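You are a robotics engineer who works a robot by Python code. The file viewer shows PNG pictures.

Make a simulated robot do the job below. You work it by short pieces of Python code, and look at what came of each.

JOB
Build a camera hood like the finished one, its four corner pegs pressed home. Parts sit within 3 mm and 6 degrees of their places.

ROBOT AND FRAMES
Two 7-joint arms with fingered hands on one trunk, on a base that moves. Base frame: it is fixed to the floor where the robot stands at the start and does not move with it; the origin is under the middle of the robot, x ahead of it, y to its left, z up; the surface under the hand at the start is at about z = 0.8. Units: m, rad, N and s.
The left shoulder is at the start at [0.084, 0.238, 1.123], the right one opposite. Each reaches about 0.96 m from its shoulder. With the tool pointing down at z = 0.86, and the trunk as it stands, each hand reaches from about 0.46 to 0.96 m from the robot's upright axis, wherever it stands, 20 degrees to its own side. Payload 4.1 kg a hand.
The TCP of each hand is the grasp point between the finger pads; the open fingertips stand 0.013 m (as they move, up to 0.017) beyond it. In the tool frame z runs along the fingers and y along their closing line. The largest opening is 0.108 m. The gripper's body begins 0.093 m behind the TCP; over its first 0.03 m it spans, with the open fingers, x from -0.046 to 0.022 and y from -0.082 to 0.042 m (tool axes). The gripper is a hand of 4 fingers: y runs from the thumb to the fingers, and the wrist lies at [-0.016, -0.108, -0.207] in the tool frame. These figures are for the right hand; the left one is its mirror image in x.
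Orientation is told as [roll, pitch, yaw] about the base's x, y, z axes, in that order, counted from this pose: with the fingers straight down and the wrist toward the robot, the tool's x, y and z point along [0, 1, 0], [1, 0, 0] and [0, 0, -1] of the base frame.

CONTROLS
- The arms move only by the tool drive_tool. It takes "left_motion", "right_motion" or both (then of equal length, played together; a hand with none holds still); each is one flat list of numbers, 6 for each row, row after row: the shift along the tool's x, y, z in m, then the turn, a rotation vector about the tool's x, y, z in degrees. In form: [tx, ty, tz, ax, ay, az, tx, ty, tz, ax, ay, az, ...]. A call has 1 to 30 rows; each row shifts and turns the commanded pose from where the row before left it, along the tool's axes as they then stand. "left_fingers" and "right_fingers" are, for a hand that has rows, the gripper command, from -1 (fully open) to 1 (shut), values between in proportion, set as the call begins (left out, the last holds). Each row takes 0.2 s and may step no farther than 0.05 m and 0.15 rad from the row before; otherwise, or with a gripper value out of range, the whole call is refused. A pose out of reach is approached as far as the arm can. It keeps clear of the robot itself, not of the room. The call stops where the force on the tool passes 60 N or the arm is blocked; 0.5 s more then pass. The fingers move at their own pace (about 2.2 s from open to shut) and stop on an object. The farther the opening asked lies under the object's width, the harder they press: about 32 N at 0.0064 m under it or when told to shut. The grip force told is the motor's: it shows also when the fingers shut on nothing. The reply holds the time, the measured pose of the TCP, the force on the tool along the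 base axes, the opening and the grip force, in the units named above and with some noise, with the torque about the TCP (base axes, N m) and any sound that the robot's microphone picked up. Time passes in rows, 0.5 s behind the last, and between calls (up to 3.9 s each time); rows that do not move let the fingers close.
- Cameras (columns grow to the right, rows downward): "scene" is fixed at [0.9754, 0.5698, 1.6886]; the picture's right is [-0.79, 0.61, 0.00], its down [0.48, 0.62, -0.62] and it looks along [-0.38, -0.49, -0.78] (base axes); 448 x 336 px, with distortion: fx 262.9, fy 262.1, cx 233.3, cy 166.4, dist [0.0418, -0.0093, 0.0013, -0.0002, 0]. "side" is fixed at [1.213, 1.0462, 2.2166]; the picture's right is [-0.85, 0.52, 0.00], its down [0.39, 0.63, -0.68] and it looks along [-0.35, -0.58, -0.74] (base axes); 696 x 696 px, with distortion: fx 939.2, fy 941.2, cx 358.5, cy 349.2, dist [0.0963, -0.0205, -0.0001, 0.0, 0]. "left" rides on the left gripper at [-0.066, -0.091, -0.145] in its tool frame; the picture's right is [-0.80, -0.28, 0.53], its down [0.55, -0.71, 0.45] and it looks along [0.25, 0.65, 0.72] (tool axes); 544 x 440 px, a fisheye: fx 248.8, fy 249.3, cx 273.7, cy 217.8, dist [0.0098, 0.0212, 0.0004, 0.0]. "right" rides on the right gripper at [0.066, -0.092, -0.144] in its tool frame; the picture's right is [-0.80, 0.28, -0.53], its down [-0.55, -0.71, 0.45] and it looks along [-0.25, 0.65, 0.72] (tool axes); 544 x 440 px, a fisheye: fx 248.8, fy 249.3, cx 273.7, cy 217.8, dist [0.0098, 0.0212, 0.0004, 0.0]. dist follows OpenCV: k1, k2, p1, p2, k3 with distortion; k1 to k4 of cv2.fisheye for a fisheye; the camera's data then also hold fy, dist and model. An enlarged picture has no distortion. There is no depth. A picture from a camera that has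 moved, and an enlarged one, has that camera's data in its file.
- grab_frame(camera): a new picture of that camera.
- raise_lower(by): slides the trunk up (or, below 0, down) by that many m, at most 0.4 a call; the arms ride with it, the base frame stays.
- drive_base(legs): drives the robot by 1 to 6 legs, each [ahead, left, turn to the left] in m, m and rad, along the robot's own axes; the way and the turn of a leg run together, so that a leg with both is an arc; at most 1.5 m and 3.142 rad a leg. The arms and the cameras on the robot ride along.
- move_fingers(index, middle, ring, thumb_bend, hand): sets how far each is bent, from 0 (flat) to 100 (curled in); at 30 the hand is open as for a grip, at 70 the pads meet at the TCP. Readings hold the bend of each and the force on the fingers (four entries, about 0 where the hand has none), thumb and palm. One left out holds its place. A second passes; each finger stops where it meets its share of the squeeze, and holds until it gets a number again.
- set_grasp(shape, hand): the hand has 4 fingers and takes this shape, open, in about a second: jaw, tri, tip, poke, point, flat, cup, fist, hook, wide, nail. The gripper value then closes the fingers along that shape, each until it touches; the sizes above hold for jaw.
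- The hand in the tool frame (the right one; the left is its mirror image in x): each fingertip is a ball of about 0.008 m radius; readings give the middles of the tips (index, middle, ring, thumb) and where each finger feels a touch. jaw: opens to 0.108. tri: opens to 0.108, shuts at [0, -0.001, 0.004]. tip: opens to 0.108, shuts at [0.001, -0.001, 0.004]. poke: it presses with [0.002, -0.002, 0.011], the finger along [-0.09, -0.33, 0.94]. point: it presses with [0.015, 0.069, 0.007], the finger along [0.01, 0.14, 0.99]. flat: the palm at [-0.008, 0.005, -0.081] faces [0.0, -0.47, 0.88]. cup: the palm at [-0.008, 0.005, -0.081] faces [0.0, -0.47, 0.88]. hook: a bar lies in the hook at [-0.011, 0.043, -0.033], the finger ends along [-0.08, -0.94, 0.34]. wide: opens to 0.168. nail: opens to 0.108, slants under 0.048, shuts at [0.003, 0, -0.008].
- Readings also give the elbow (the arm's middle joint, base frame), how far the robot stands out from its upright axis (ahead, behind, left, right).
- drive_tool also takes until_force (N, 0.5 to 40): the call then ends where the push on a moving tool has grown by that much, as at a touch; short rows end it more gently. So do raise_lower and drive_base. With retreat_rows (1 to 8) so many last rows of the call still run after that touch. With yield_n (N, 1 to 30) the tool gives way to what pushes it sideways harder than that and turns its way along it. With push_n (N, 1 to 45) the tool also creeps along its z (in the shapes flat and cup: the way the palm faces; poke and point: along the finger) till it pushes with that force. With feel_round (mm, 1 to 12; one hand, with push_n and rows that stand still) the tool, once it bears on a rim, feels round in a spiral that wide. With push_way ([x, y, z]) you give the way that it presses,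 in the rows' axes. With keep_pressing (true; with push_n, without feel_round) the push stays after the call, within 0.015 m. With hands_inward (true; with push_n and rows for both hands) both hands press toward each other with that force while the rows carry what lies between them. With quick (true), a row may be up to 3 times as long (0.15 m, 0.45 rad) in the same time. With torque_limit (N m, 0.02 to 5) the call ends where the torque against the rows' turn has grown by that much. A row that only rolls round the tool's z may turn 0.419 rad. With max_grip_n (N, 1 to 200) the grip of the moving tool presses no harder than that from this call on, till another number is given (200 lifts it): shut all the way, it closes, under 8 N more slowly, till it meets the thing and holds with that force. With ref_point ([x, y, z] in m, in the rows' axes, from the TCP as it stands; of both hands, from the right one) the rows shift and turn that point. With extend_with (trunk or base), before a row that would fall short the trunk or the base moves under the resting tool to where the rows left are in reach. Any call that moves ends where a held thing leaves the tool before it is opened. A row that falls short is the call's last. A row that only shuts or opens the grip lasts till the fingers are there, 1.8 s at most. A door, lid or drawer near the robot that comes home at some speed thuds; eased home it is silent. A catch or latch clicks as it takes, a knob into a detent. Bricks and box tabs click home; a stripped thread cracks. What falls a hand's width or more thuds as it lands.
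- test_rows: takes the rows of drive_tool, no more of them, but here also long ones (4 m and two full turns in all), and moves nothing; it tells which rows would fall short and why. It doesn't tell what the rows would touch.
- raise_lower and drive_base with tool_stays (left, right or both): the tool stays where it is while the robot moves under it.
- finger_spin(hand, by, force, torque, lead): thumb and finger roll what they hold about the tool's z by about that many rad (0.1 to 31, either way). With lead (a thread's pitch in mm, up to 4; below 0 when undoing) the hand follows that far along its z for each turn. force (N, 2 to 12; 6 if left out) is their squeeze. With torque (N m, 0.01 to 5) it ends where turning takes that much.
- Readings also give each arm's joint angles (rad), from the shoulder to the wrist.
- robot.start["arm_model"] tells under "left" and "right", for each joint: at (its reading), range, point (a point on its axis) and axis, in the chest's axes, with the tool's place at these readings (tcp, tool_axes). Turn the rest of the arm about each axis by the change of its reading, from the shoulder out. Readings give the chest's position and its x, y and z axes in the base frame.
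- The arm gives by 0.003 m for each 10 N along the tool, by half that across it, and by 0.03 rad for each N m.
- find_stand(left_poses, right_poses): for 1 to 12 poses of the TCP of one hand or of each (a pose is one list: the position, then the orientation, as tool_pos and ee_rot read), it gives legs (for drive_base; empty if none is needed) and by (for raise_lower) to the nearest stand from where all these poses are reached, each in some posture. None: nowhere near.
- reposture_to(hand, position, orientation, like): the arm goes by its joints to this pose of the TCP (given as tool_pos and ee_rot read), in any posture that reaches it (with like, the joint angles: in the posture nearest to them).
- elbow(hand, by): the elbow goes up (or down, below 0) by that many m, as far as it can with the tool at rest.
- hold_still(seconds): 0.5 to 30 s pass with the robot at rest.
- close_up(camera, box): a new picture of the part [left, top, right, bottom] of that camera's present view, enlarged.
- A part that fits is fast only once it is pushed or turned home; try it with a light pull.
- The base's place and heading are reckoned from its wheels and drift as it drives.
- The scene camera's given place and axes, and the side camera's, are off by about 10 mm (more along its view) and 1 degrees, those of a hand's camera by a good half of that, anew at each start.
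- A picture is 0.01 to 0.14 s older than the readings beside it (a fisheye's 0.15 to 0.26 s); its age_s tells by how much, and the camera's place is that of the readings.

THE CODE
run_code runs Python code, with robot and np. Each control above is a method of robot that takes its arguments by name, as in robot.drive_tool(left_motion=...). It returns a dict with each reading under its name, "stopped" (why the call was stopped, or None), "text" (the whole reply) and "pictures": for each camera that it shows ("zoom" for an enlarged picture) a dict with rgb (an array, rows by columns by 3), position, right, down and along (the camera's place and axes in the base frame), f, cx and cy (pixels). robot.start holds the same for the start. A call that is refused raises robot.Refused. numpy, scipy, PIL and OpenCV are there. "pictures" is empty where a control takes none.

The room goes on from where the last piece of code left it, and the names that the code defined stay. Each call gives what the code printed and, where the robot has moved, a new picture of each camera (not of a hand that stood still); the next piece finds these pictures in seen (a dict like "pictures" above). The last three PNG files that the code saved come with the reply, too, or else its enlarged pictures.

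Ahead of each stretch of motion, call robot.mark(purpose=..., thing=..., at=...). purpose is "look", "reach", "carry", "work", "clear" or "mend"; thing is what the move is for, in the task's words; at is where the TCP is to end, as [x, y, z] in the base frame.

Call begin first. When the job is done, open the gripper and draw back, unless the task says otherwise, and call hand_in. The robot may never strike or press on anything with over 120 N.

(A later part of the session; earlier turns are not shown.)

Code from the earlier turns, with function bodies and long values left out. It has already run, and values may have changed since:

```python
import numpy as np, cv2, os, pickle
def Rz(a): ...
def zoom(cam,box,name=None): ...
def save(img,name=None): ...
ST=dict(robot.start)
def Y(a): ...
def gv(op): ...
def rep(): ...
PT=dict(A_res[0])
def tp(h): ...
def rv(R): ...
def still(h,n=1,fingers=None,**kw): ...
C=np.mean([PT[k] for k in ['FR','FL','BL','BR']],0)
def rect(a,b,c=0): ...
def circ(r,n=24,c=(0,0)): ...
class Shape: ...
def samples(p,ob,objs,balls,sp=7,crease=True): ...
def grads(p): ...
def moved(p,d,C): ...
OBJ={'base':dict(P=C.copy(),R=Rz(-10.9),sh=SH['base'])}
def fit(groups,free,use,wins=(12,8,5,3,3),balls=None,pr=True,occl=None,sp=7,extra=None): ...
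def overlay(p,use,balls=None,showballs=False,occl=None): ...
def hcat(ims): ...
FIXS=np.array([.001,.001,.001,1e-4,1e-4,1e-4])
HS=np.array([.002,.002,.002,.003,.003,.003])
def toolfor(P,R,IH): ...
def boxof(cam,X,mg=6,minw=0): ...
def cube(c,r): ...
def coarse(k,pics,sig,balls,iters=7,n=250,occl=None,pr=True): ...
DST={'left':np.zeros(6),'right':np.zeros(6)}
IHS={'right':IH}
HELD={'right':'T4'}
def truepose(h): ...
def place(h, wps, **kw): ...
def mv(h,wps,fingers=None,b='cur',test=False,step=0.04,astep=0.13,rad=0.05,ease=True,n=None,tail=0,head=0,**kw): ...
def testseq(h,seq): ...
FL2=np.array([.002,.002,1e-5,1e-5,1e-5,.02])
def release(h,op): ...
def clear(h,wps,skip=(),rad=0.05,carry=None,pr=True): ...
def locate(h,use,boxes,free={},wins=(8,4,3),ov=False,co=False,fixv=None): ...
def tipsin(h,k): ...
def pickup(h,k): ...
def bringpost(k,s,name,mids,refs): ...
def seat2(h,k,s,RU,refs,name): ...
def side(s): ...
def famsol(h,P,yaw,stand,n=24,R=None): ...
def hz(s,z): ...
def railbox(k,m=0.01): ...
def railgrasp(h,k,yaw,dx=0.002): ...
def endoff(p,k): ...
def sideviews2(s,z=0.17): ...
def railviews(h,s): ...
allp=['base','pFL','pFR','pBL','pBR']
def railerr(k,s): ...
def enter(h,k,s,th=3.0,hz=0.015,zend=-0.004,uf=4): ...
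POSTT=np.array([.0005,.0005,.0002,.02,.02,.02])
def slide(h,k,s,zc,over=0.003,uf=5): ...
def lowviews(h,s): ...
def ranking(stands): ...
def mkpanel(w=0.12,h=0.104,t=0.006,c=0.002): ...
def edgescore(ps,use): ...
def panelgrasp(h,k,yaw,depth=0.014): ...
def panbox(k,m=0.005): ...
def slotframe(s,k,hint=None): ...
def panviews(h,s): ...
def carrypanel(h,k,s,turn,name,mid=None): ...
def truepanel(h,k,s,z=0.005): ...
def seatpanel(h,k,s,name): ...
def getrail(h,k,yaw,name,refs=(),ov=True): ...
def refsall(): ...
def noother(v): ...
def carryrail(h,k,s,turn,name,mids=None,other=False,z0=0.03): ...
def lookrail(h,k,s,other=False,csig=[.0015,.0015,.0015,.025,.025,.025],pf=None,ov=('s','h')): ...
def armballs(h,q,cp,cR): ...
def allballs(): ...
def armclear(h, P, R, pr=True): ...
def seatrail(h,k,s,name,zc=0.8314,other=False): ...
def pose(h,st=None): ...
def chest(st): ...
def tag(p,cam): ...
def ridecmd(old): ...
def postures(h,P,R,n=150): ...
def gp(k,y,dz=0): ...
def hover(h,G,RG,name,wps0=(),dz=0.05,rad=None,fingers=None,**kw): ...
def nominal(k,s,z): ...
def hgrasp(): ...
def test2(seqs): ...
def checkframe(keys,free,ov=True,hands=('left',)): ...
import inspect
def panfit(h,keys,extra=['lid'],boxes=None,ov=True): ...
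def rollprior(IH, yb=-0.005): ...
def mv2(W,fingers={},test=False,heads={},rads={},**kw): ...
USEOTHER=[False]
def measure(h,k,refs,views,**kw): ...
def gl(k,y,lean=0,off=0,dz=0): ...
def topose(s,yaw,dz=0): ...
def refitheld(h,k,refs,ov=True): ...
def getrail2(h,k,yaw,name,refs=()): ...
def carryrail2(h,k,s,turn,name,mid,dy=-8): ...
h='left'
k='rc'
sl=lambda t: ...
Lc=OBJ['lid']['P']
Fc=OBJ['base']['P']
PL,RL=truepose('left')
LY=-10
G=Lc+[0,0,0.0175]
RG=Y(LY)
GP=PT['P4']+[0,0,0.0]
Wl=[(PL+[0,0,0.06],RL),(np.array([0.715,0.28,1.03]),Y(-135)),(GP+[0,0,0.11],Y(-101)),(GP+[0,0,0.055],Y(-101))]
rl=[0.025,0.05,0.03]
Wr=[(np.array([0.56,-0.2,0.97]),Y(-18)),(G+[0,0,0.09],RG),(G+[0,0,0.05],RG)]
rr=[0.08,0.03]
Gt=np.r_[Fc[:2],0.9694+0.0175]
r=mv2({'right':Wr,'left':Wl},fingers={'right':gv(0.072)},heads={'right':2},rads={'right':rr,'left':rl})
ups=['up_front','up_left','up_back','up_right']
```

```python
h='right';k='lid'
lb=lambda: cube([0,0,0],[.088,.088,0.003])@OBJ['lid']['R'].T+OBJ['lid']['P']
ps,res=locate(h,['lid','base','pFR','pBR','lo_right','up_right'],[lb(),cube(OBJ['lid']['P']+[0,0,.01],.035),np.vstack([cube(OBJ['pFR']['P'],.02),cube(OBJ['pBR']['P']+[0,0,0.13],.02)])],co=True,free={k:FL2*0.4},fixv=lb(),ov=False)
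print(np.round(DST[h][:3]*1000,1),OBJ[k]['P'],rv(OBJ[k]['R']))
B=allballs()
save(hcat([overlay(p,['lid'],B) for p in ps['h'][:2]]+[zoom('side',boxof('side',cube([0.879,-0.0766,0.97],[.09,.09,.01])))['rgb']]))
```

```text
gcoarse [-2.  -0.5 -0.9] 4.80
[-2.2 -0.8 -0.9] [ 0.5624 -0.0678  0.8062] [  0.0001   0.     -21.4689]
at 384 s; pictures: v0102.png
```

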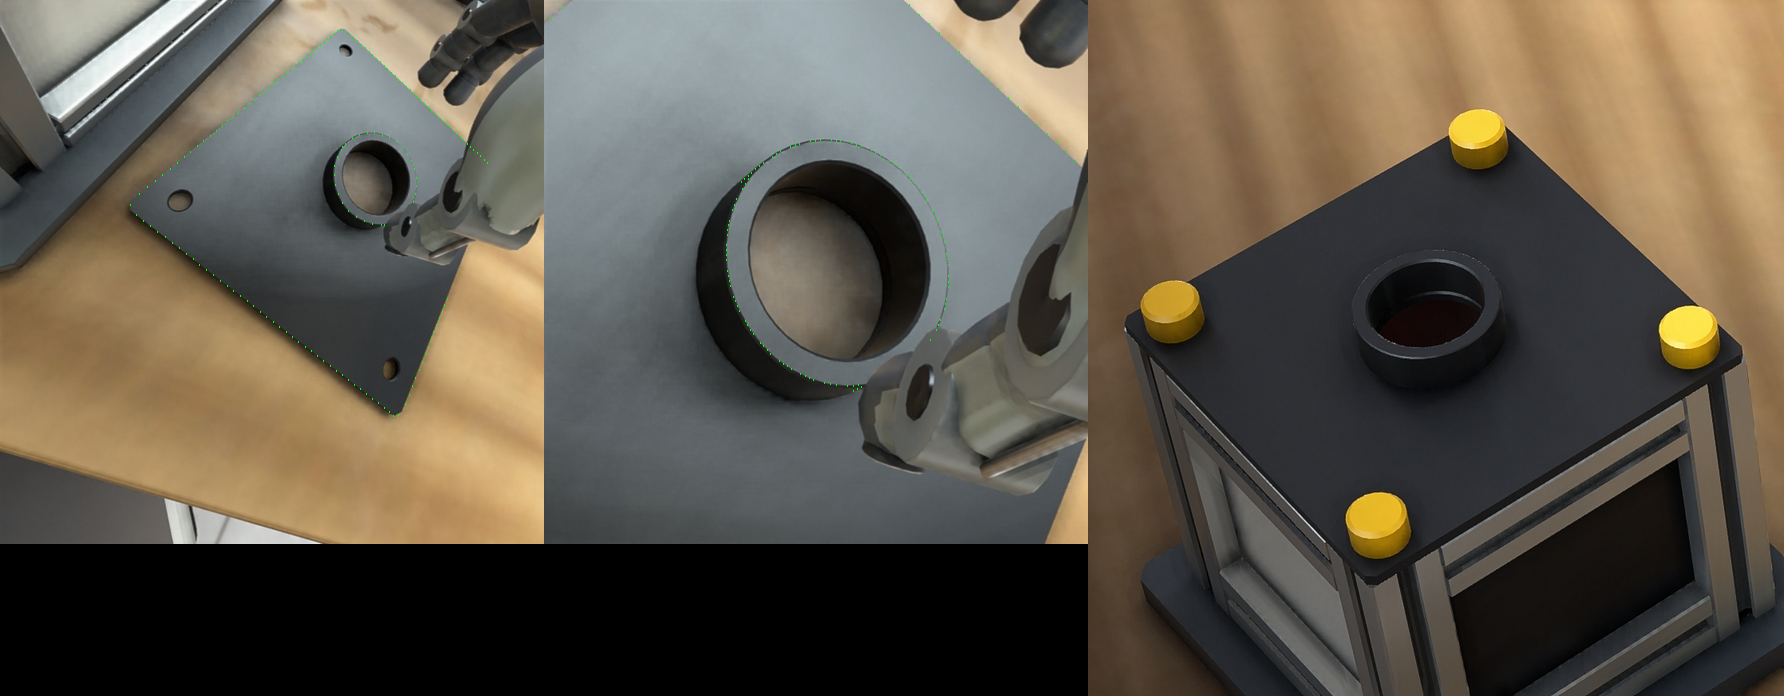

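```python
RG=Y(LY); G=OBJ['lid']['P']+[0,0,0.0155]-RG@np.array([-0.001,-0.0004,0])
wps=[(G+[0,0,0.024],RG),(G,RG)]
clear(h,wps,rad=0.008); assert mv(h,wps,step=0.018,rad=0.008,test=True)
robot.mark(purpose='reach',thing='lid',at=list(map(float,G)))
r=mv(h,wps,step=0.018,rad=0.008); assert not r['stopped']
off=G-truepose(h)[0]; print('  off',np.round(off*1000,1)); assert abs(off[2])<0.003
still(h,4,fingers=1,max_grip_n=20)
ps,res=locate(h,['lid','base','pFR','pBR','lo_right','up_right'],[lb(),cube(OBJ['lid']['P']+[0,0,.01],.035),np.vstack([cube(OBJ['pFR']['P'],.02),cube(OBJ['pBR']['P']+[0,0,0.05],.02)])],free={k:np.array([.002,.002,.0002,.004,.004,.02])},fixv=lb(),ov=True)
print(tipsin(h,k),ST[h+'_finger forces']); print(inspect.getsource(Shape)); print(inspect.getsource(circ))
```

```text
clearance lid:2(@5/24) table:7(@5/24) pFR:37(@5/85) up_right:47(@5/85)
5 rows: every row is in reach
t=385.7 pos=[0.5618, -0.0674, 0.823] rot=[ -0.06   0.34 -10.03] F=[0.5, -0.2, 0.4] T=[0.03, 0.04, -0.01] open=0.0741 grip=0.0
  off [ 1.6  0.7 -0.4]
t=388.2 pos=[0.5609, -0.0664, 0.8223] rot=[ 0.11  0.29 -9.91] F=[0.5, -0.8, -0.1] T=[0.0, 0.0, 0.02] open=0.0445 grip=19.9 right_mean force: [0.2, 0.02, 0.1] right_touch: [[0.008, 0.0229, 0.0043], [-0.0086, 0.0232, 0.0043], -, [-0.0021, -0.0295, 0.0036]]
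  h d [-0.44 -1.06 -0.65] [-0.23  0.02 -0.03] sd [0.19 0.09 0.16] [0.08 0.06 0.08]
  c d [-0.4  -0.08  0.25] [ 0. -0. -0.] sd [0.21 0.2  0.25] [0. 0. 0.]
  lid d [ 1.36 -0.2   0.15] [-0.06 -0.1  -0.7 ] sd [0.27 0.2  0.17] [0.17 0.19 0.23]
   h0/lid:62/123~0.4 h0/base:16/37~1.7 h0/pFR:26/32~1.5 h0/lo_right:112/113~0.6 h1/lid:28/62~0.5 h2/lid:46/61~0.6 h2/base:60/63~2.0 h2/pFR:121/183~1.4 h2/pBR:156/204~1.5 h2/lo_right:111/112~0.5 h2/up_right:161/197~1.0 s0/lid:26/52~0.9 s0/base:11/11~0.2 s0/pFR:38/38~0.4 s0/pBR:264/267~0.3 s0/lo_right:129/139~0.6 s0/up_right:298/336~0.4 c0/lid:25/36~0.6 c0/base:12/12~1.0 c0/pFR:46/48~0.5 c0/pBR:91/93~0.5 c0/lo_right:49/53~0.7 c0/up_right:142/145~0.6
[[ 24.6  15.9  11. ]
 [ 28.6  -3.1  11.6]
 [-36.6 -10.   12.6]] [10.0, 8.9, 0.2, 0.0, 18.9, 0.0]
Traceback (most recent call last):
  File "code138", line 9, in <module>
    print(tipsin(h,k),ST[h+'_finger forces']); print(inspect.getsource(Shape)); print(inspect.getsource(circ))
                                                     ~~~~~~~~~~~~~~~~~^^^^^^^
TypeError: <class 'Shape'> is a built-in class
at 388 s; pictures: scene, right, side, v0103.png
```

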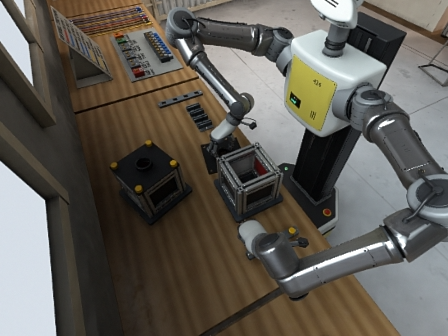

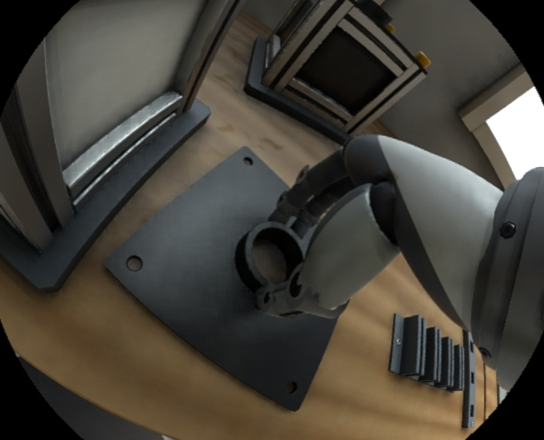

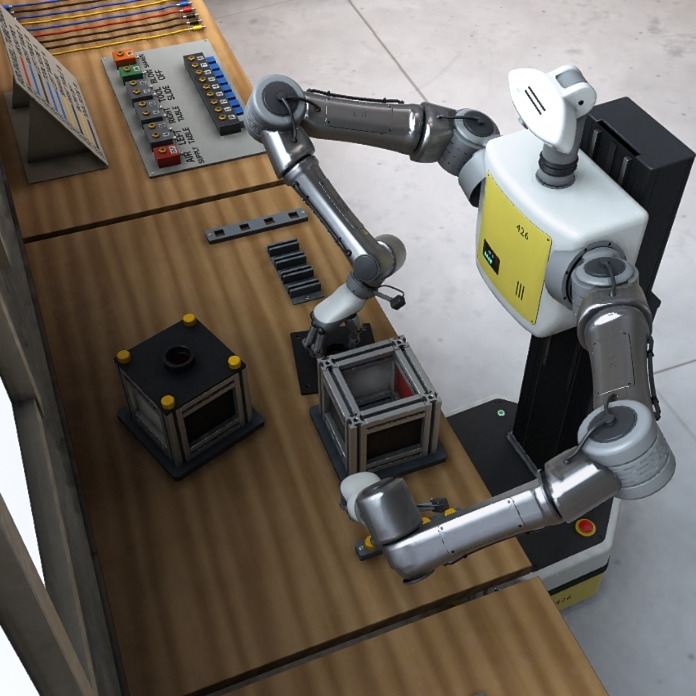

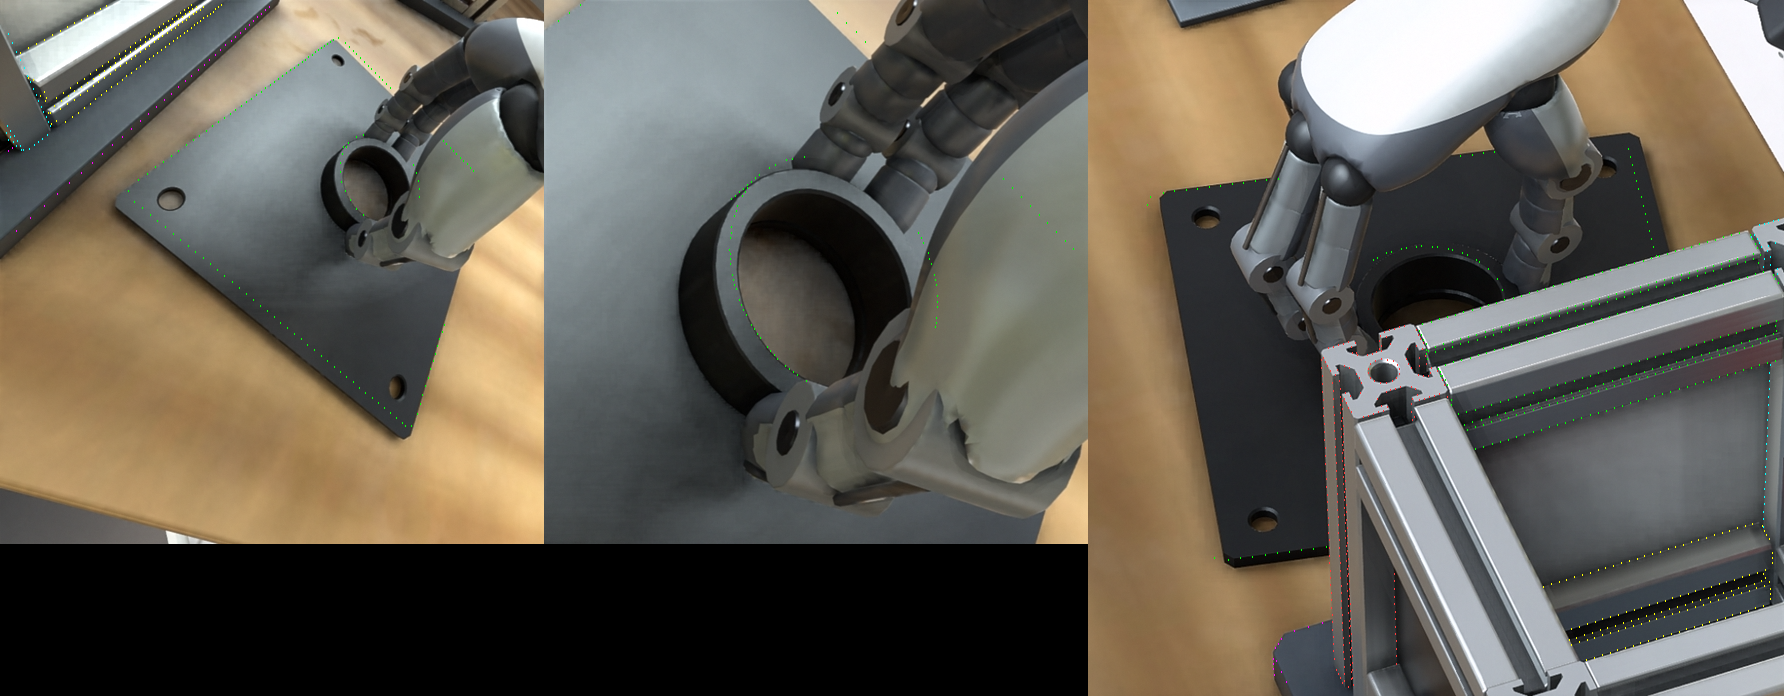

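```python
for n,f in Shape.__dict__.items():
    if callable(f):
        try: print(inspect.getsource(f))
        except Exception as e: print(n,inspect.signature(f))
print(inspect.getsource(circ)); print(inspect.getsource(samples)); print(OBJ['lid']['sh'].__dict__.keys())
```

```text
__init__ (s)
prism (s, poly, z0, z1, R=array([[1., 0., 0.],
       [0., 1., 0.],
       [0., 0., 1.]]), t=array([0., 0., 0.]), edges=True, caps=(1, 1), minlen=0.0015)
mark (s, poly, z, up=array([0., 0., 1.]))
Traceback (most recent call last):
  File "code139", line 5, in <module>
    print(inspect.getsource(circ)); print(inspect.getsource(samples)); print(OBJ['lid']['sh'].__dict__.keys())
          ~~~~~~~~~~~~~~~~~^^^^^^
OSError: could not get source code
at 388 s; pictures: none, as the robot has not moved
```

```python
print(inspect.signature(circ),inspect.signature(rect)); sh=OBJ['lid']['sh']; print(sh.__dict__.keys()); print(np.round(sh.pr[0][0],4))
def circle(r,cx=0,cy=0,n=16): a=np.linspace(0,2*np.pi,n,endpoint=False); return np.c_[cx+r*np.cos(a),cy+r*np.sin(a)]
s2=Shape(); s2.prism(sh.pr[0][0],-0.004,0); s2.prism(sh.pr[1][0],0,0.018,minlen=1.0) if False else None
import copy
s2=copy.deepcopy(sh)
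for sx in (-1,1):
    for sy in (-1,1): s2.mark(circle(0.0045,sx*0.07,sy*0.07,12),0.0)
OBJ['lid']['sh']=s2
B=allballs(); DST[h]=np.array([-.0018,-.0008,-.0009,0,0,0])
refs=['base','pFR','pBR','lo_right','up_right']
locate(h,refs,[np.vstack([cube(OBJ['pFR']['P'],.02),cube(OBJ['pBR']['P']+[0,0,0.05],.02)])],co=True)
pics=[moved(zoom(h,boxof(h,lb())),DST[h],tp(h)[0]),zoom('side',boxof('side',lb(),minw=116))]
for p in pics: grads(p)
coarse('lid',pics,np.array([.004,.004,.0002,.002,.002,.02]),B,n=400)
ps,res=locate(h,['lid']+refs,[lb(),cube(OBJ['lid']['P']+[0,0,.01],.035),np.vstack([cube(OBJ['pFR']['P'],.02),cube(OBJ['pBR']['P']+[0,0,0.05],.02)])],free={k:np.array([.002,.002,.0002,.004,.004,.02])},fixv=lb(),ov=True,wins=(5,3))
print(tipsin(h,k),OBJ[k]['P'],rv(OBJ[k]['R']))
```

```text
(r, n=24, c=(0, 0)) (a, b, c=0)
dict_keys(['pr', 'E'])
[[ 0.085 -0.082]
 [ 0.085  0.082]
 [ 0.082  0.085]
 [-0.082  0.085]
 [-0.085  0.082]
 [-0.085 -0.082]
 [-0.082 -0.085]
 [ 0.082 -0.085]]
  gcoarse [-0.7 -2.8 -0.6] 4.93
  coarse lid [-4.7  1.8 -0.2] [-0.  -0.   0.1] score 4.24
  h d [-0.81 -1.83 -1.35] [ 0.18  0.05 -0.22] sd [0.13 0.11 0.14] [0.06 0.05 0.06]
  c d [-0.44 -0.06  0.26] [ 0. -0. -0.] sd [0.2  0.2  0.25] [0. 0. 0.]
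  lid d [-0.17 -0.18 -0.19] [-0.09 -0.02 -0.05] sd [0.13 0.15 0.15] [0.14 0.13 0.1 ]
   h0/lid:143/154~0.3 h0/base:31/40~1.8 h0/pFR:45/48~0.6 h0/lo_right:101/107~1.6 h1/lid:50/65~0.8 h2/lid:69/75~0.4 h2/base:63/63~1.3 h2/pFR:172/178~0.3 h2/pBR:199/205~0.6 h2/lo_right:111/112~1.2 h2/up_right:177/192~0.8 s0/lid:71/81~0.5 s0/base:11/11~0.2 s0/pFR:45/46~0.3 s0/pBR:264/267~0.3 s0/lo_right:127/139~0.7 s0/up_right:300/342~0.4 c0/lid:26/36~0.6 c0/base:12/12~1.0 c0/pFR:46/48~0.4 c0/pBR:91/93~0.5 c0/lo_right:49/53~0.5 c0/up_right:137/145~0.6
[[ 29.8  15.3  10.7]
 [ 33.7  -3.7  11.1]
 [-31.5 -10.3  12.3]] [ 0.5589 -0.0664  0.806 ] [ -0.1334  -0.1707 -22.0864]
at 388 s; pictures: v0104.png
```

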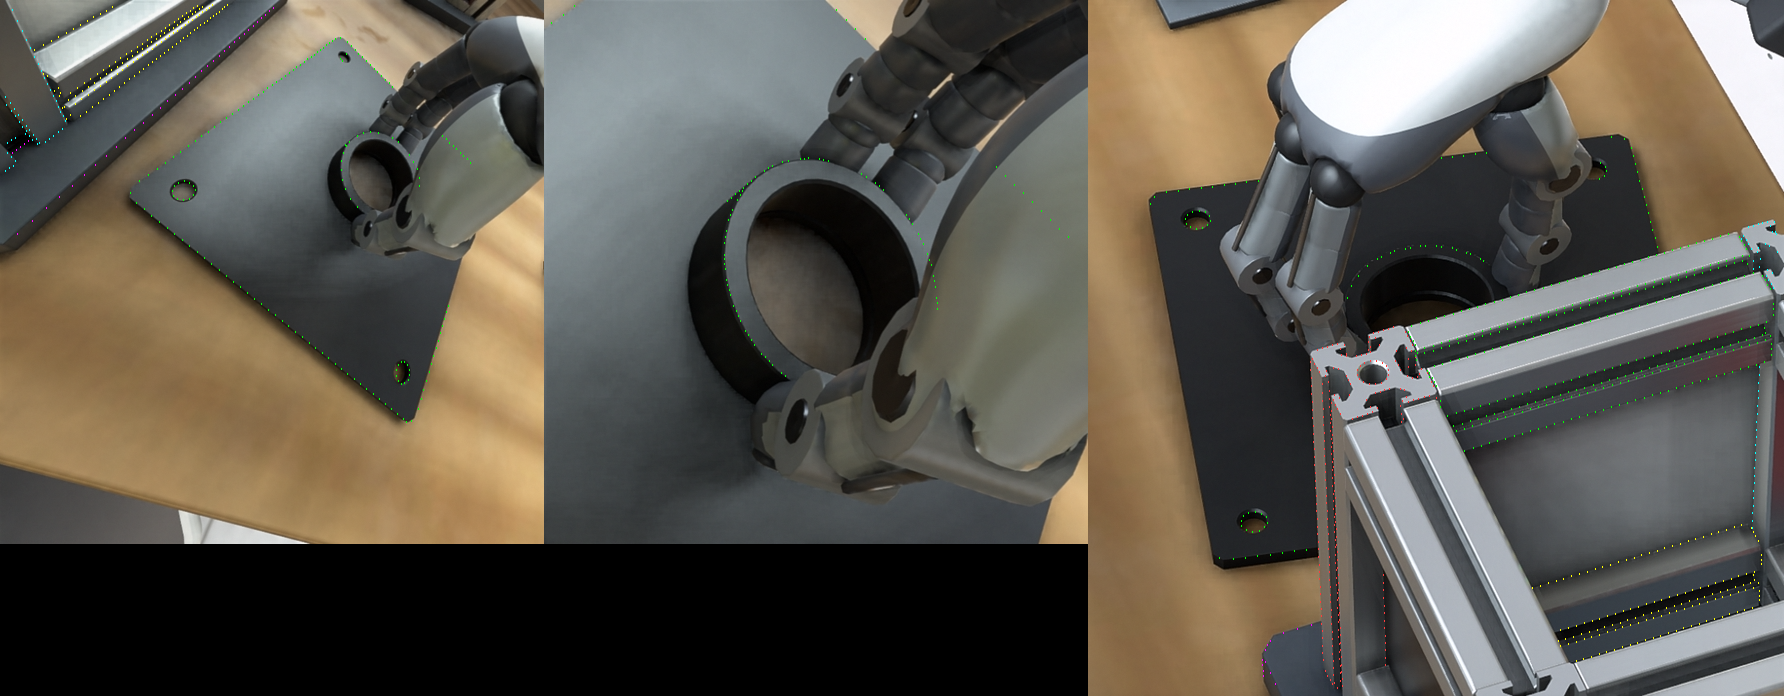

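```python
pickup(h,k); print(IHS[h][0])
def lidtarget():
    T=np.array([OBJ[q]['P']+OBJ[q]['R'][:,2]*0.149 for q in ['pFL','pFR','pBL','pBR']]); N=np.array([[-1,1],[-1,-1],[1,1],[1,-1]])*0.07
    c=T.mean(0); D=T[:,:2]-c[:2]; a=np.degrees(np.arctan2((N[:,0]*D[:,1]-N[:,1]*D[:,0]).sum(),(N*D).sum()))
    return np.r_[c[:2],0.9654+0.004],Rz(a)
def liderr():
    Ct,Rt=lidtarget(); e=Rt.T@(OBJ['lid']['P']-Ct)*1000; a=rv(Rt.T@OBJ['lid']['R']); print('  lid err',np.round(e,2),np.round(a,2)); return e,a
Ct,Rt=lidtarget(); print(Ct,rv(Rt))
P,R=truepose(h); Ph,Rh=toolfor(Ct+[0,0,0.016],Rt,IHS[h])
wps=[(P+[0,-0.008,0.205],R),(Ph+[0,0,0.03],Rh),(Ph,Rh)]; rad=[0.035,0.025]
c=clear(h,wps,rad=rad,carry=k); assert c>-0.002 and mv(h,wps,rad=rad,test=True)
robot.mark(purpose='carry',thing='lid',at=list(map(float,Ph)))
r=mv(h,wps,rad=rad); assert not r['stopped']
DST[h]=np.array([0,-.001,-.0005,0,0,0]); USEOTHER[0]=True
def lidviews():
    top=cube(OBJ['base']['P']+[0,0,0.155],[.1,.1,.025]); al=np.vstack([top,cube(OBJ['base']['P'],[.1,.1,0])])
    return dict(fix=al,other=top,hand=[top,cube(OBJ['pFL']['P']+[0,0,0.14],[.025,.025,.03]),cube(OBJ['pFR']['P']+[0,0,0.14],[.025,.025,.03])])
ps,res=measure(h,k,refsall(),lidviews(),csig=[.002,.002,.002,.02,.02,.015],ov=('s','h','o'),pr=True); liderr(); print(tipsin(h,k))
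```

```text
[ 0.0006 -0.0031  0.015 ]
[0.5982 0.144  0.9694] [  0.       0.     -11.0098]
  clearance table:9(@0/107) base:12(@0/110) pFL:15(@43/107) pBR:16(@43/187)
13 rows: every row is in reach
t=391.4 pos=[0.6022, 0.1433, 1.0024] rot=[0.06 0.23 1.2 ] F=[0.2, -0.4, -2.2] T=[-0.02, -0.03, 0.01] open=0.0441 grip=20.2 right_touch: [[0.0094, 0.0242, 0.0049], [-0.0067, 0.0244, 0.0038], -, [-0.0024, -0.0303, 0.003]]
  coarse lid [0.2 1.  0.4] [-0.3  0.8  0. ] score 3.82
  c d [-0.79 -0.07  0.35] [ 0. -0.  0.] sd [0.37 0.38 0.75] [0.01 0.01 0.01]
  h d [ 0.92 -2.21 -2.32] [-0.12  0.09  0.09] sd [0.08 0.18 0.22] [0.08 0.04 0.04]
  o d [-2.21 -1.22 -0.07] [ 0.06  0.1  -0.03] sd [0.29 0.38 0.23] [0.07 0.06 0.12]
  lid d [0.62 0.2  0.72] [-0.17 -0.14  0.24] sd [0.1  0.17 0.14] [0.09 0.09 0.09]
   s0/base:70/70~0.3 s0/pFL:131/137~0.4 s0/pBL:181/186~0.3 s0/pBR:116/116~0.2 s0/lo_left:99/100~0.3 s0/lo_back:94/97~0.7 s0/up_left:150/162~0.2 s0/up_back:100/103~0.7 s0/lid:168/186~0.6 c0/base:46/47~0.5 c0/pFL:52/55~0.3 c0/pBL:85/90~0.2 c0/pBR:46/47~0.4 c0/lo_left:53/53~0.4 c0/lo_back:47/47~0.9 c0/up_left:55/59~0.5 c0/up_back:48/48~0.9 c0/lid:77/80~0.3 h0/base:19/19~0.3 h0/pFL:13/18~0.9 h0/pFR:29/30~0.5 h0/lo_front:24/25~1.0 h0/up_front:55/56~1.0 h0/lid:103/117~0.5 h1/base:43/45~0.4 h1/pFL:51/73~0.8 h1/lo_front:57/60~1.6 h1/up_front:70/77~1.5 h1/lid:10/50~2.4 h2/base:8/8~0.3 h2/pFR:120/122~0.3 h2/lo_front:3/3~1.8 h2/up_front:45/48~0.8 h2/lid:43/49~0.4 o0/base:38/39~0.4 o0/pFL:210/221~0.5 o0/pFR:1/1~0.2 o0/pBL:175/181~0.6 o0/pBR:1/2~1.9 o0/lo_left:105/108~0.7 o0/up_front:31/37~0.9 o0/up_right:50/52~1.0 o0/up_left:266/274~0.3 o0/up_back:13/17~0.7 o0/lid:135/136~0.3
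  station [ 0.9 -2.2 -2.3] [-0.12  0.09  0.09] inhand [ 0.0012 -0.0033  0.0149]
  lid err [ 3.4  -0.51 15.78] [-0.73  0.15  0.86]
[[ 30.3  14.9   9.7]
 [ 33.5  -3.5  11.1]
 [-31.4 -10.8  12. ]]
at 391 s; pictures: scene, right, side, v0105.png
```

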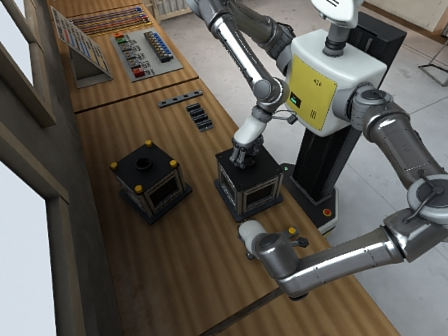

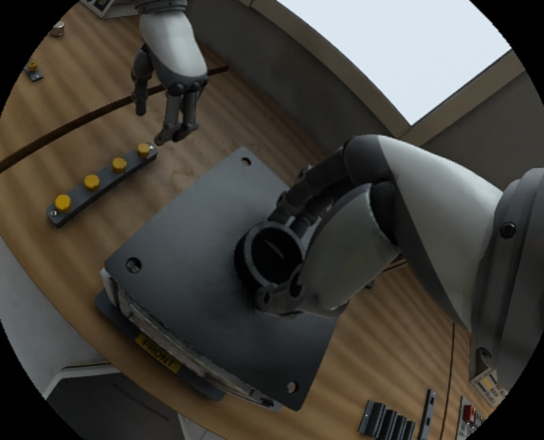

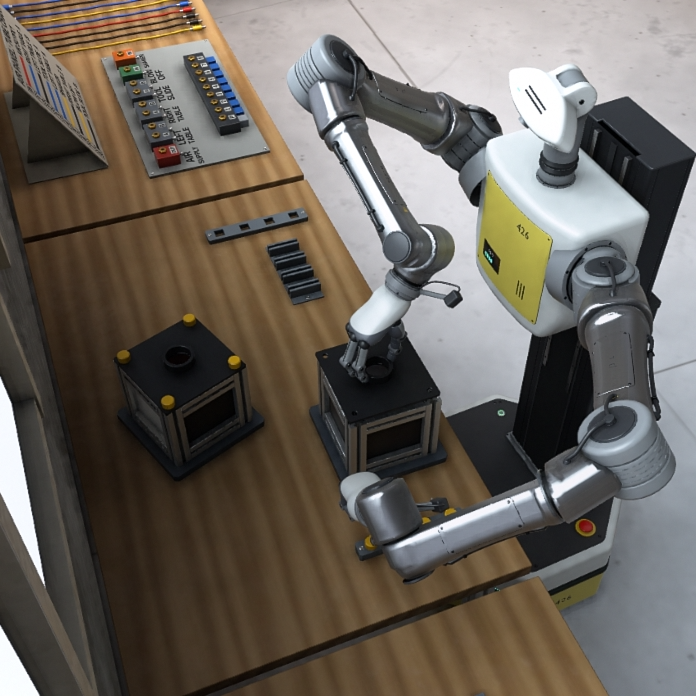

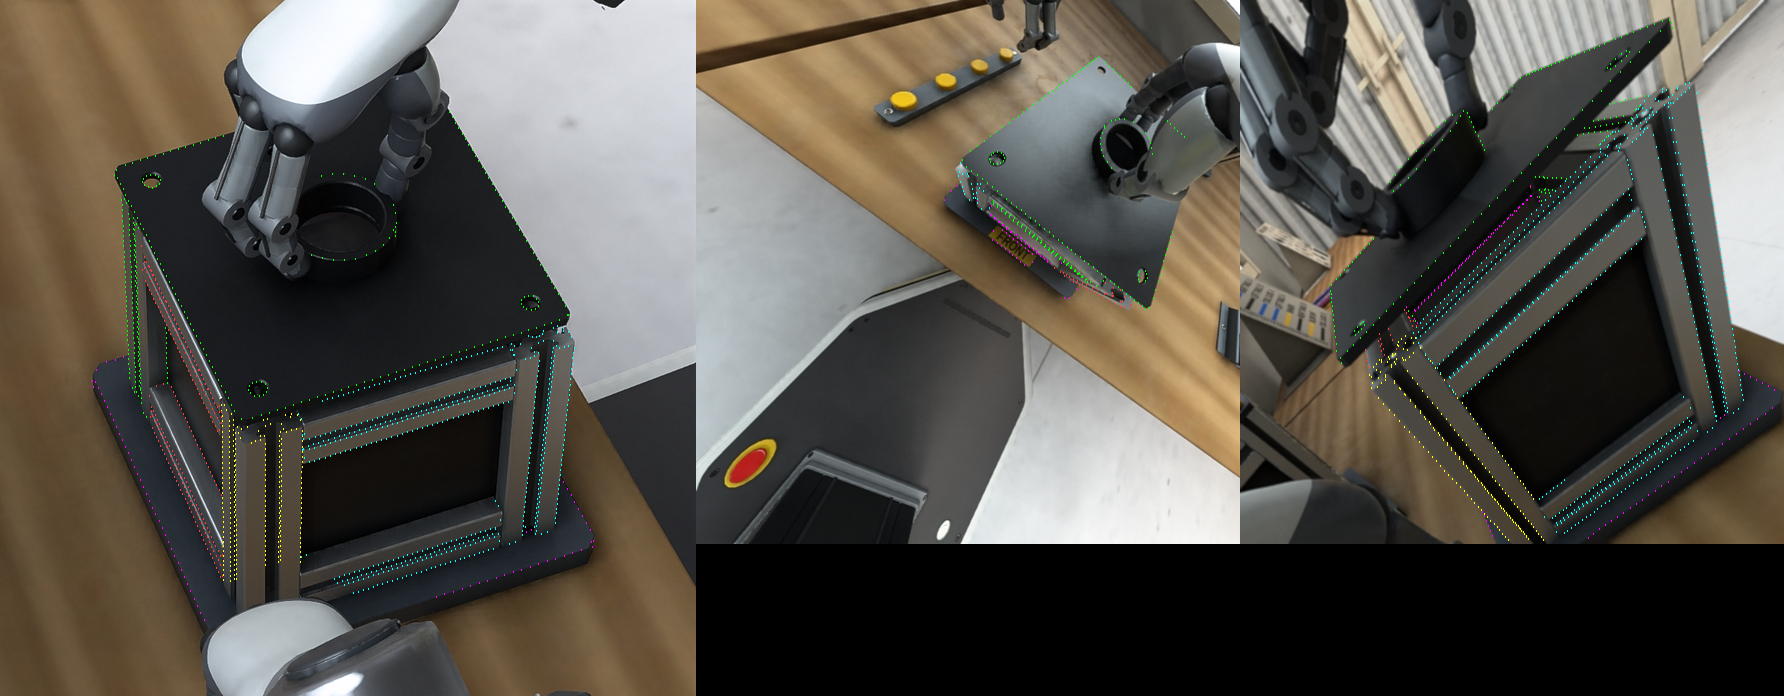

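```python
Ct,Rt=lidtarget()
robot.mark(purpose='carry',thing='lid',at=list(map(float,toolfor(Ct,Rt,IHS[h])[0])))
place(h,[(Ct+[0,0,0.008],Rt),(Ct+[0,0,0.003],Rt)],step=0.005,astep=0.02,rad=0.002)
ps,res=measure(h,k,refsall(),lidviews(),csig=[.001,.001,.001,.008,.008,.008],ov=('s','h','o'),pr=False); liderr()
```

```text
t=392.9 pos=[0.5997, 0.1444, 0.9888] rot=[0.74 0.06 0.57] F=[0.4, -1.1, -3.1] T=[0.01, 0.01, -0.01] open=0.0441 grip=19.8 right_touch: [[0.0086, 0.0232, 0.0058], [-0.0079, 0.0242, 0.0037], -, [-0.0015, -0.03, 0.0027]]
  coarse lid [ 0.2  0.  -2.3] [-0.3 -0.2  0.1] score 4.02
  station [ 0.1 -1.7  0.1] [-0.06  0.1  -0.11] inhand [ 0.0006 -0.0034  0.0157]
  lid err [-0.05  0.15  3.8 ] [ 0.08 -0.19 -0.36]
at 393 s; pictures: scene, right, side, v0106.png
```

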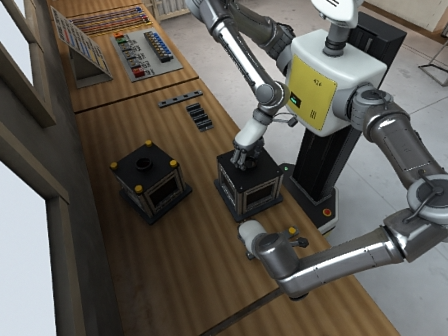

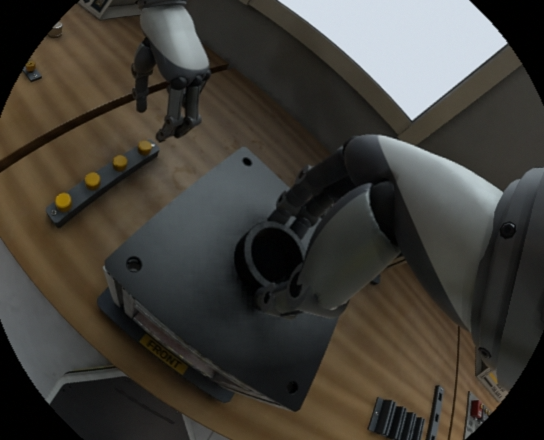

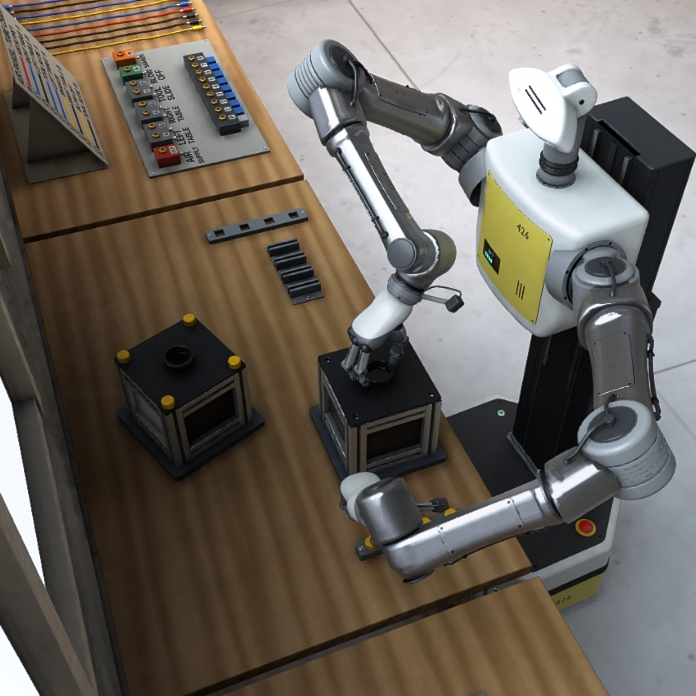

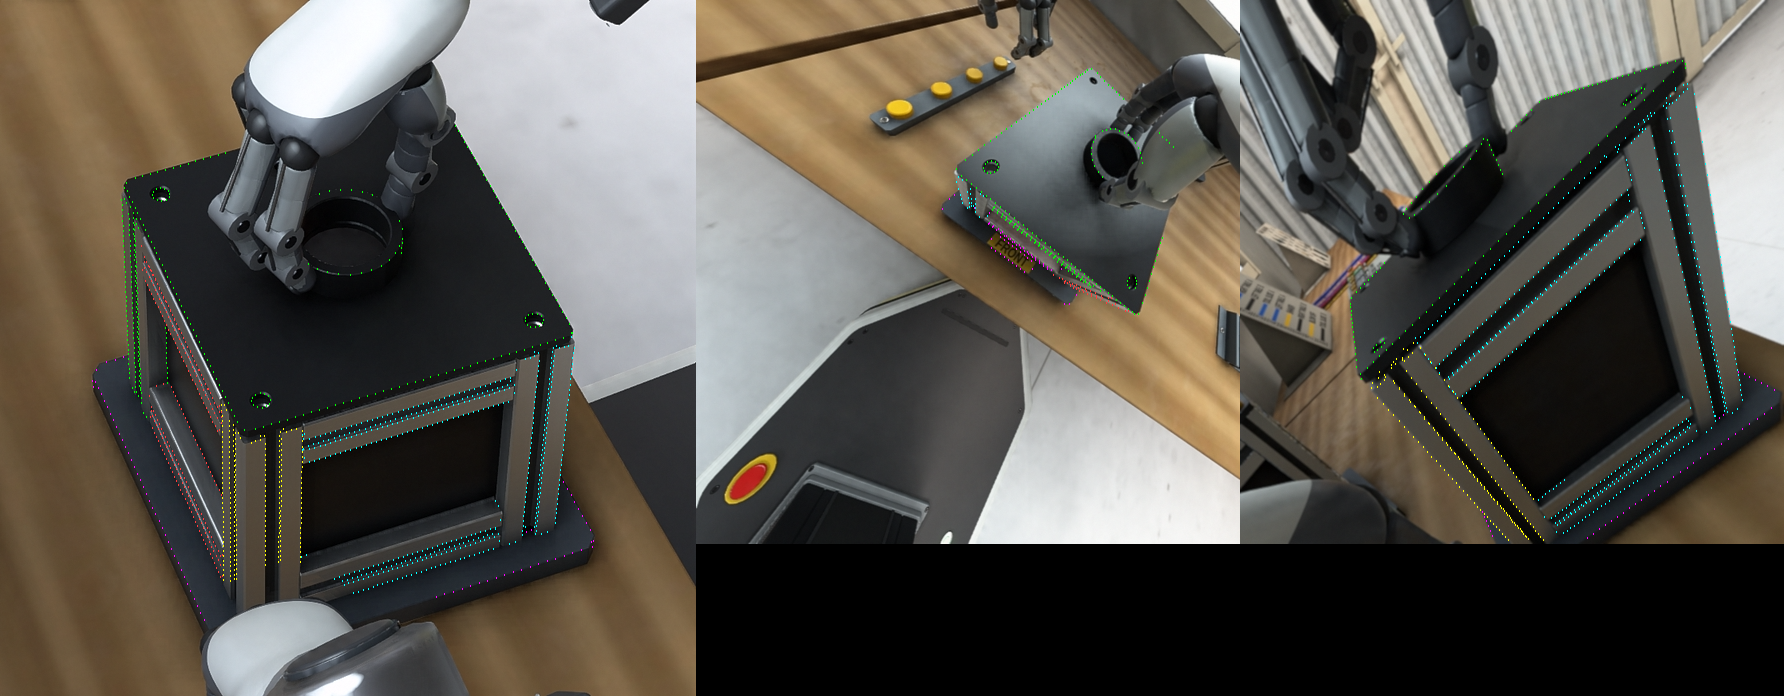

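```python
Ct,Rt=lidtarget()
r=place(h,[(Ct+[0,0,0.002],Rt),(Ct+[0,0,-0.003],Rt)],step=0.002,astep=0.01,rad=0.0005,ease=False,until_force=4)
ps,res=measure(h,k,refsall(),lidviews(),csig=[.0007,.0007,.0007,.005,.005,.005],ov=None,pr=False); liderr()
Ct,Rt=lidtarget()
def holepic(cam,q,r=0.018): return zoom(cam,boxof(cam,cube(OBJ[q]['P']+[0,0,0.15],[r,r,0.006]),**({'minw':60} if cam=='side' else {})))['rgb']
import cv2
save(hcat([cv2.resize(i,(440,440)) for i in [holepic('right','pFL'),holepic('right','pFR'),holepic('side','pBL'),holepic('side','pBR')]]))
```

```text
t=394.3 pos=[0.6005, 0.1444, 0.9864] rot=[1.03 0.29 0.52] F=[-0.3, -0.6, -1.4] T=[0.0, -0.04, 0.03] open=0.0418 grip=20.6 right_touch: [[0.0092, 0.0238, 0.0041], [-0.0067, 0.0238, 0.0082], -, [-0.0017, -0.0299, 0.0029]] stopped in row 4 (right hand): the force on the tool changed by as much as was asked; the commanded pose now lies on the row's line, as far along as t
  coarse lid [ 0.3  0.8 -2. ] [-0.3 -0.2  0.3] score 3.69
  station [ 0.4 -0.5  0.5] [-0.04  0.16 -0.16] inhand [ 0.0012 -0.0032  0.0161]
  lid err [0.67 2.1  1.38] [ 0.03 -0.02 -0.13]
at 394 s; pictures: scene, side, v0107.png
```

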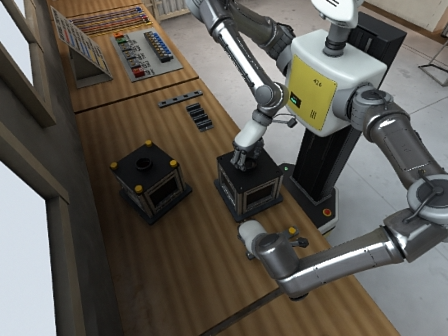

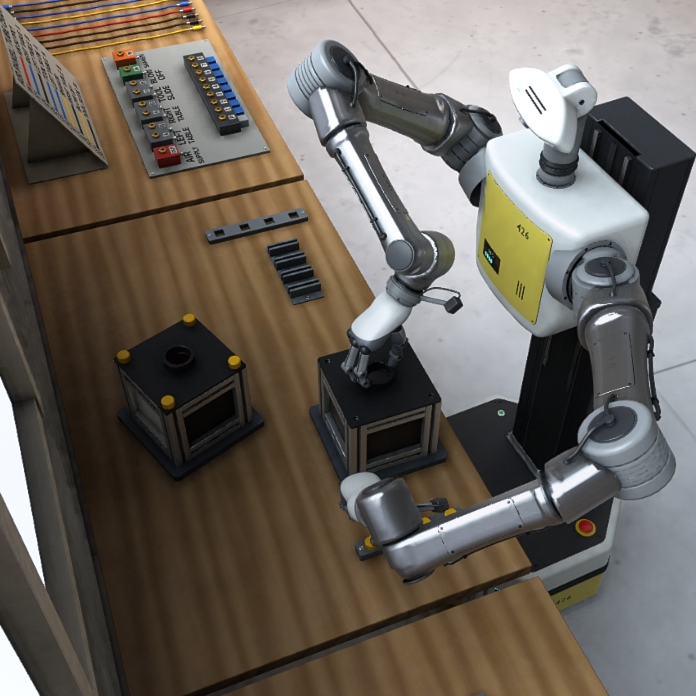

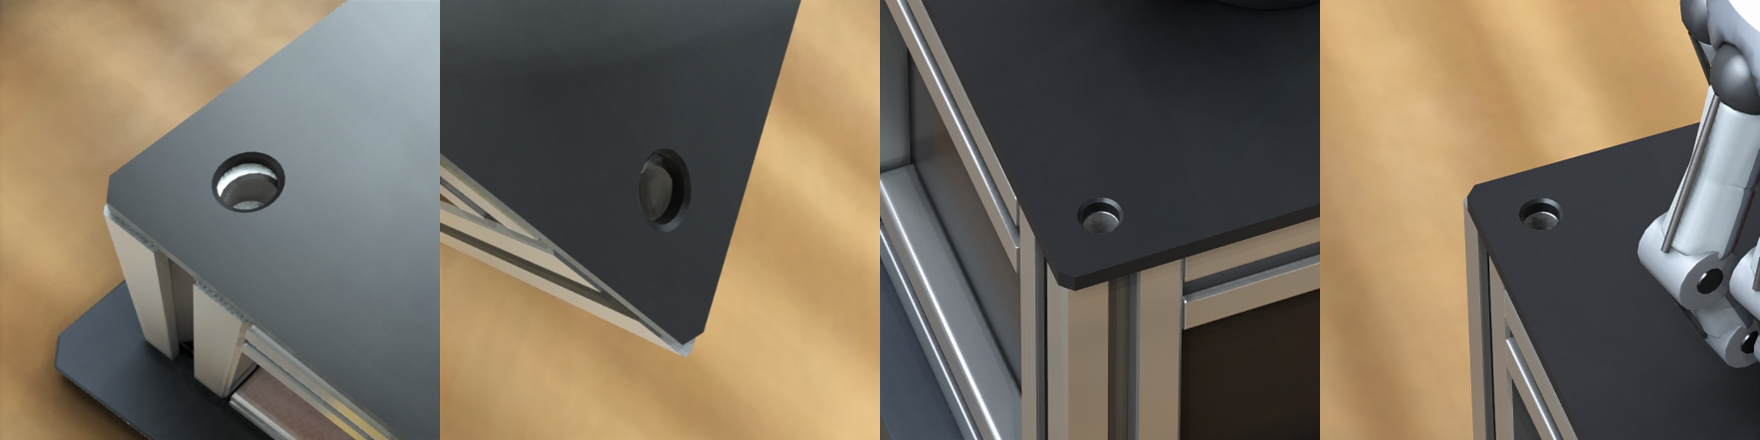

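```python
def lidfit(hands=('right','left'),fixz=True,show=True):
    B=allballs(); al=np.vstack([cube(OBJ['base']['P']+[0,0,0.155],[.1,.1,.025]),cube(OBJ['base']['P'],[.1,.1,0])])
    cb=lambda q,r=0.028: cube(OBJ[q]['P']+[0,0,0.14],[r,r,0.02])
    g={'s':([zoom('side',boxof('side',cube(OBJ['base']['P']+[0,0,0.14],[.09,.09,.02]),minw=116))],C,FIXS*np.array([.3,.3,.3,1,1,1])),'c':([zoom('scene',boxof('scene',al))],C,FIXS,np.array([-.001,-.0003,0,0,0,0]))}
    for hh in hands:
        qs={'right':['pFL','pFR'],'left':['pFL','pBL']}[hh]
        g['cam'+hh]=([zoom(hh,boxof(hh,al))]+[zoom(hh,boxof(hh,cb(q))) for q in qs],tp(hh)[0],HS,DST[hh])
    ps,res=fit(g,{},refsall(),wins=(8,4),balls=B,pr=False)
    g={q:v[:3]+(res[q],) for q,v in g.items()}
    ps,res=fit(g,{'lid':np.array([.002,.002,.0003 if fixz else .002,.003,.003,.01])},refsall()+['lid'],wins=(10,6,4,3),balls=B,pr=show)
    for hh in hands: DST[hh]=res['cam'+hh]
    liderr(); return ps,B
OBJ['lid']['P'][2]=0.9696
ps,B=lidfit()
save(hcat([overlay(p,['lid']+allp[1:],B) for p in ps['camright'][1:2]+ps['camleft'][1:]+ps['s']]))
```

```text
s d [-0.06 -0.15  0.11] [0. 0. 0.] sd [0.1  0.15 0.23] [0.01 0.01 0.01]
  c d [-0.87 -0.07  0.4 ] [ 0. -0.  0.] sd [0.37 0.39 0.77] [0.01 0.01 0.01]
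  camright d [ 0.18 -0.6  -0.51] [-0.02  0.06 -0.21] sd [0.08 0.17 0.21] [0.09 0.04 0.05]
  camleft d [-2.13 -0.79 -0.21] [ 0.14  0.02 -0.03] sd [0.17 0.24 0.19] [0.07 0.05 0.07]
  lid d [-0.31 -0.27  0.87] [ 0.15 -0.02 -0.02] sd [0.08 0.13 0.11] [0.07 0.06 0.06]
   s0/base:50/50~0.2 s0/pFL:129/134~0.3 s0/pBL:186/188~0.3 s0/pBR:150/151~0.2 s0/lo_left:64/67~0.4 s0/lo_back:112/113~0.5 s0/up_left:163/163~0.2 s0/up_back:128/131~0.7 s0/lid:159/191~0.3 c0/base:47/48~0.4 c0/pFL:42/43~0.2 c0/pBL:75/78~0.2 c0/pBR:47/47~0.3 c0/lo_left:53/53~0.4 c0/lo_back:47/47~1.0 c0/up_left:56/57~0.6 c0/up_back:47/48~0.9 c0/lid:74/78~0.5 camright0/base:18/20~0.2 camright0/pFL:18/18~0.5 camright0/pFR:22/22~0.7 camright0/lo_front:25/25~1.2 camright0/up_front:50/56~1.2 camright0/lid:106/111~0.4 camright1/base:54/54~1.1 camright1/pFL:69/70~0.5 camright1/lo_front:68/73~0.8 camright1/up_front:66/73~1.2 camright1/lid:45/56~0.2 camright2/base:7/7~0.3 camright2/pFR:95/96~0.5 camright2/lo_front:5/5~1.8 camright2/up_front:47/49~1.4 camright2/lid:45/49~0.2 camleft0/base:53/56~0.3 camleft0/pFL:158/162~0.5 camleft0/pBL:138/140~0.6 camleft0/lo_left:89/92~0.8 camleft0/up_left:132/134~0.3 camleft0/lid:121/123~0.2 camleft1/pFL:95/106~0.3 camleft1/up_left:94/98~0.5 camleft1/lid:74/76~0.2 camleft2/pBL:104/111~0.2 camleft2/up_left:71/74~0.4 camleft2/lid:67/70~0.2
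  lid err [0.42 1.78 1.07] [ 0.18 -0.01 -0.15]
at 394 s; pictures: none, as the robot has not moved
```

```python
im=hcat([overlay(p,['lid']+allp[1:],B) for p in ps['camright'][1:3]+ps['camleft'][2:]])
print(type(im),getattr(im,'shape',None)); save(im)
```

```text
<class 'numpy.ndarray'> (544, 1632, 3)
at 394 s; pictures: v0109.png
```

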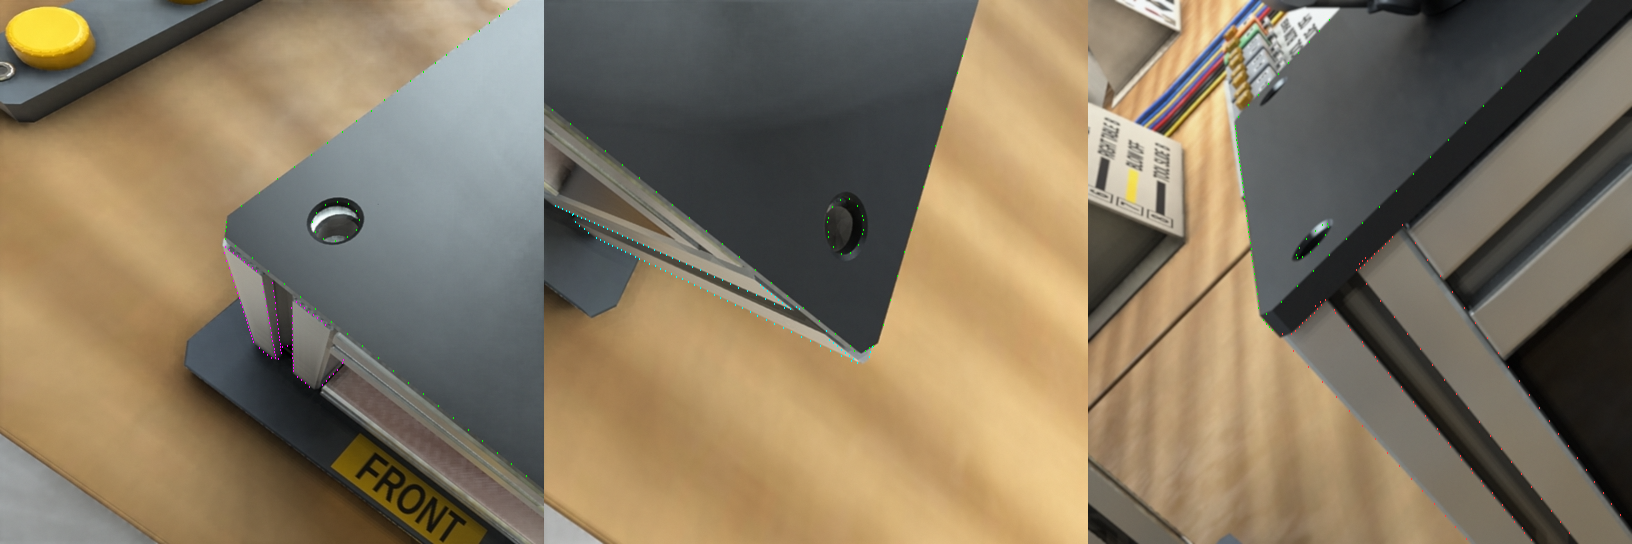

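```python
Ct,Rt=lidtarget(); d=Ct-OBJ['lid']['P']; d[2]=0; print(d)
P,R=truepose(h); dyaw=-rv(Rt.T@OBJ['lid']['R'])[2]
robot.mark(purpose='carry',thing='lid',at=list(map(float,P+d)))
r=mv(h,[(P+d,Rz(dyaw)@R)],n=2,ease=False,tail=2)
OBJ['lid']['P']=OBJ['lid']['P']+d*0.7
ps,B=lidfit(show=False,fixz=False)
save(hcat([cv2.resize(i,(440,440)) for i in [holepic('right','pFL'),holepic('right','pFR'),holepic('side','pBL'),holepic('side','pBR')]]))
```

```text
[-0.0008 -0.0017  0.    ]
t=395.6 pos=[0.5994, 0.1416, 0.9856] rot=[1.03 0.29 0.52] F=[-0.4, 0.3, 0.2] T=[0.0, -0.03, 0.03] open=0.0418 grip=20.4 right_mean force: [0.12, 0.07, -1.05] right_touch: [[0.0087, 0.0235, 0.0034], [-0.0073, 0.0237, 0.0069], -, [-0.0023, -0.0298, 0.0033]]
  lid err [ 0.2  -0.68  1.19] [ 0.08 -0.04 -0.06]
at 396 s; pictures: scene, side, v0110.png
```

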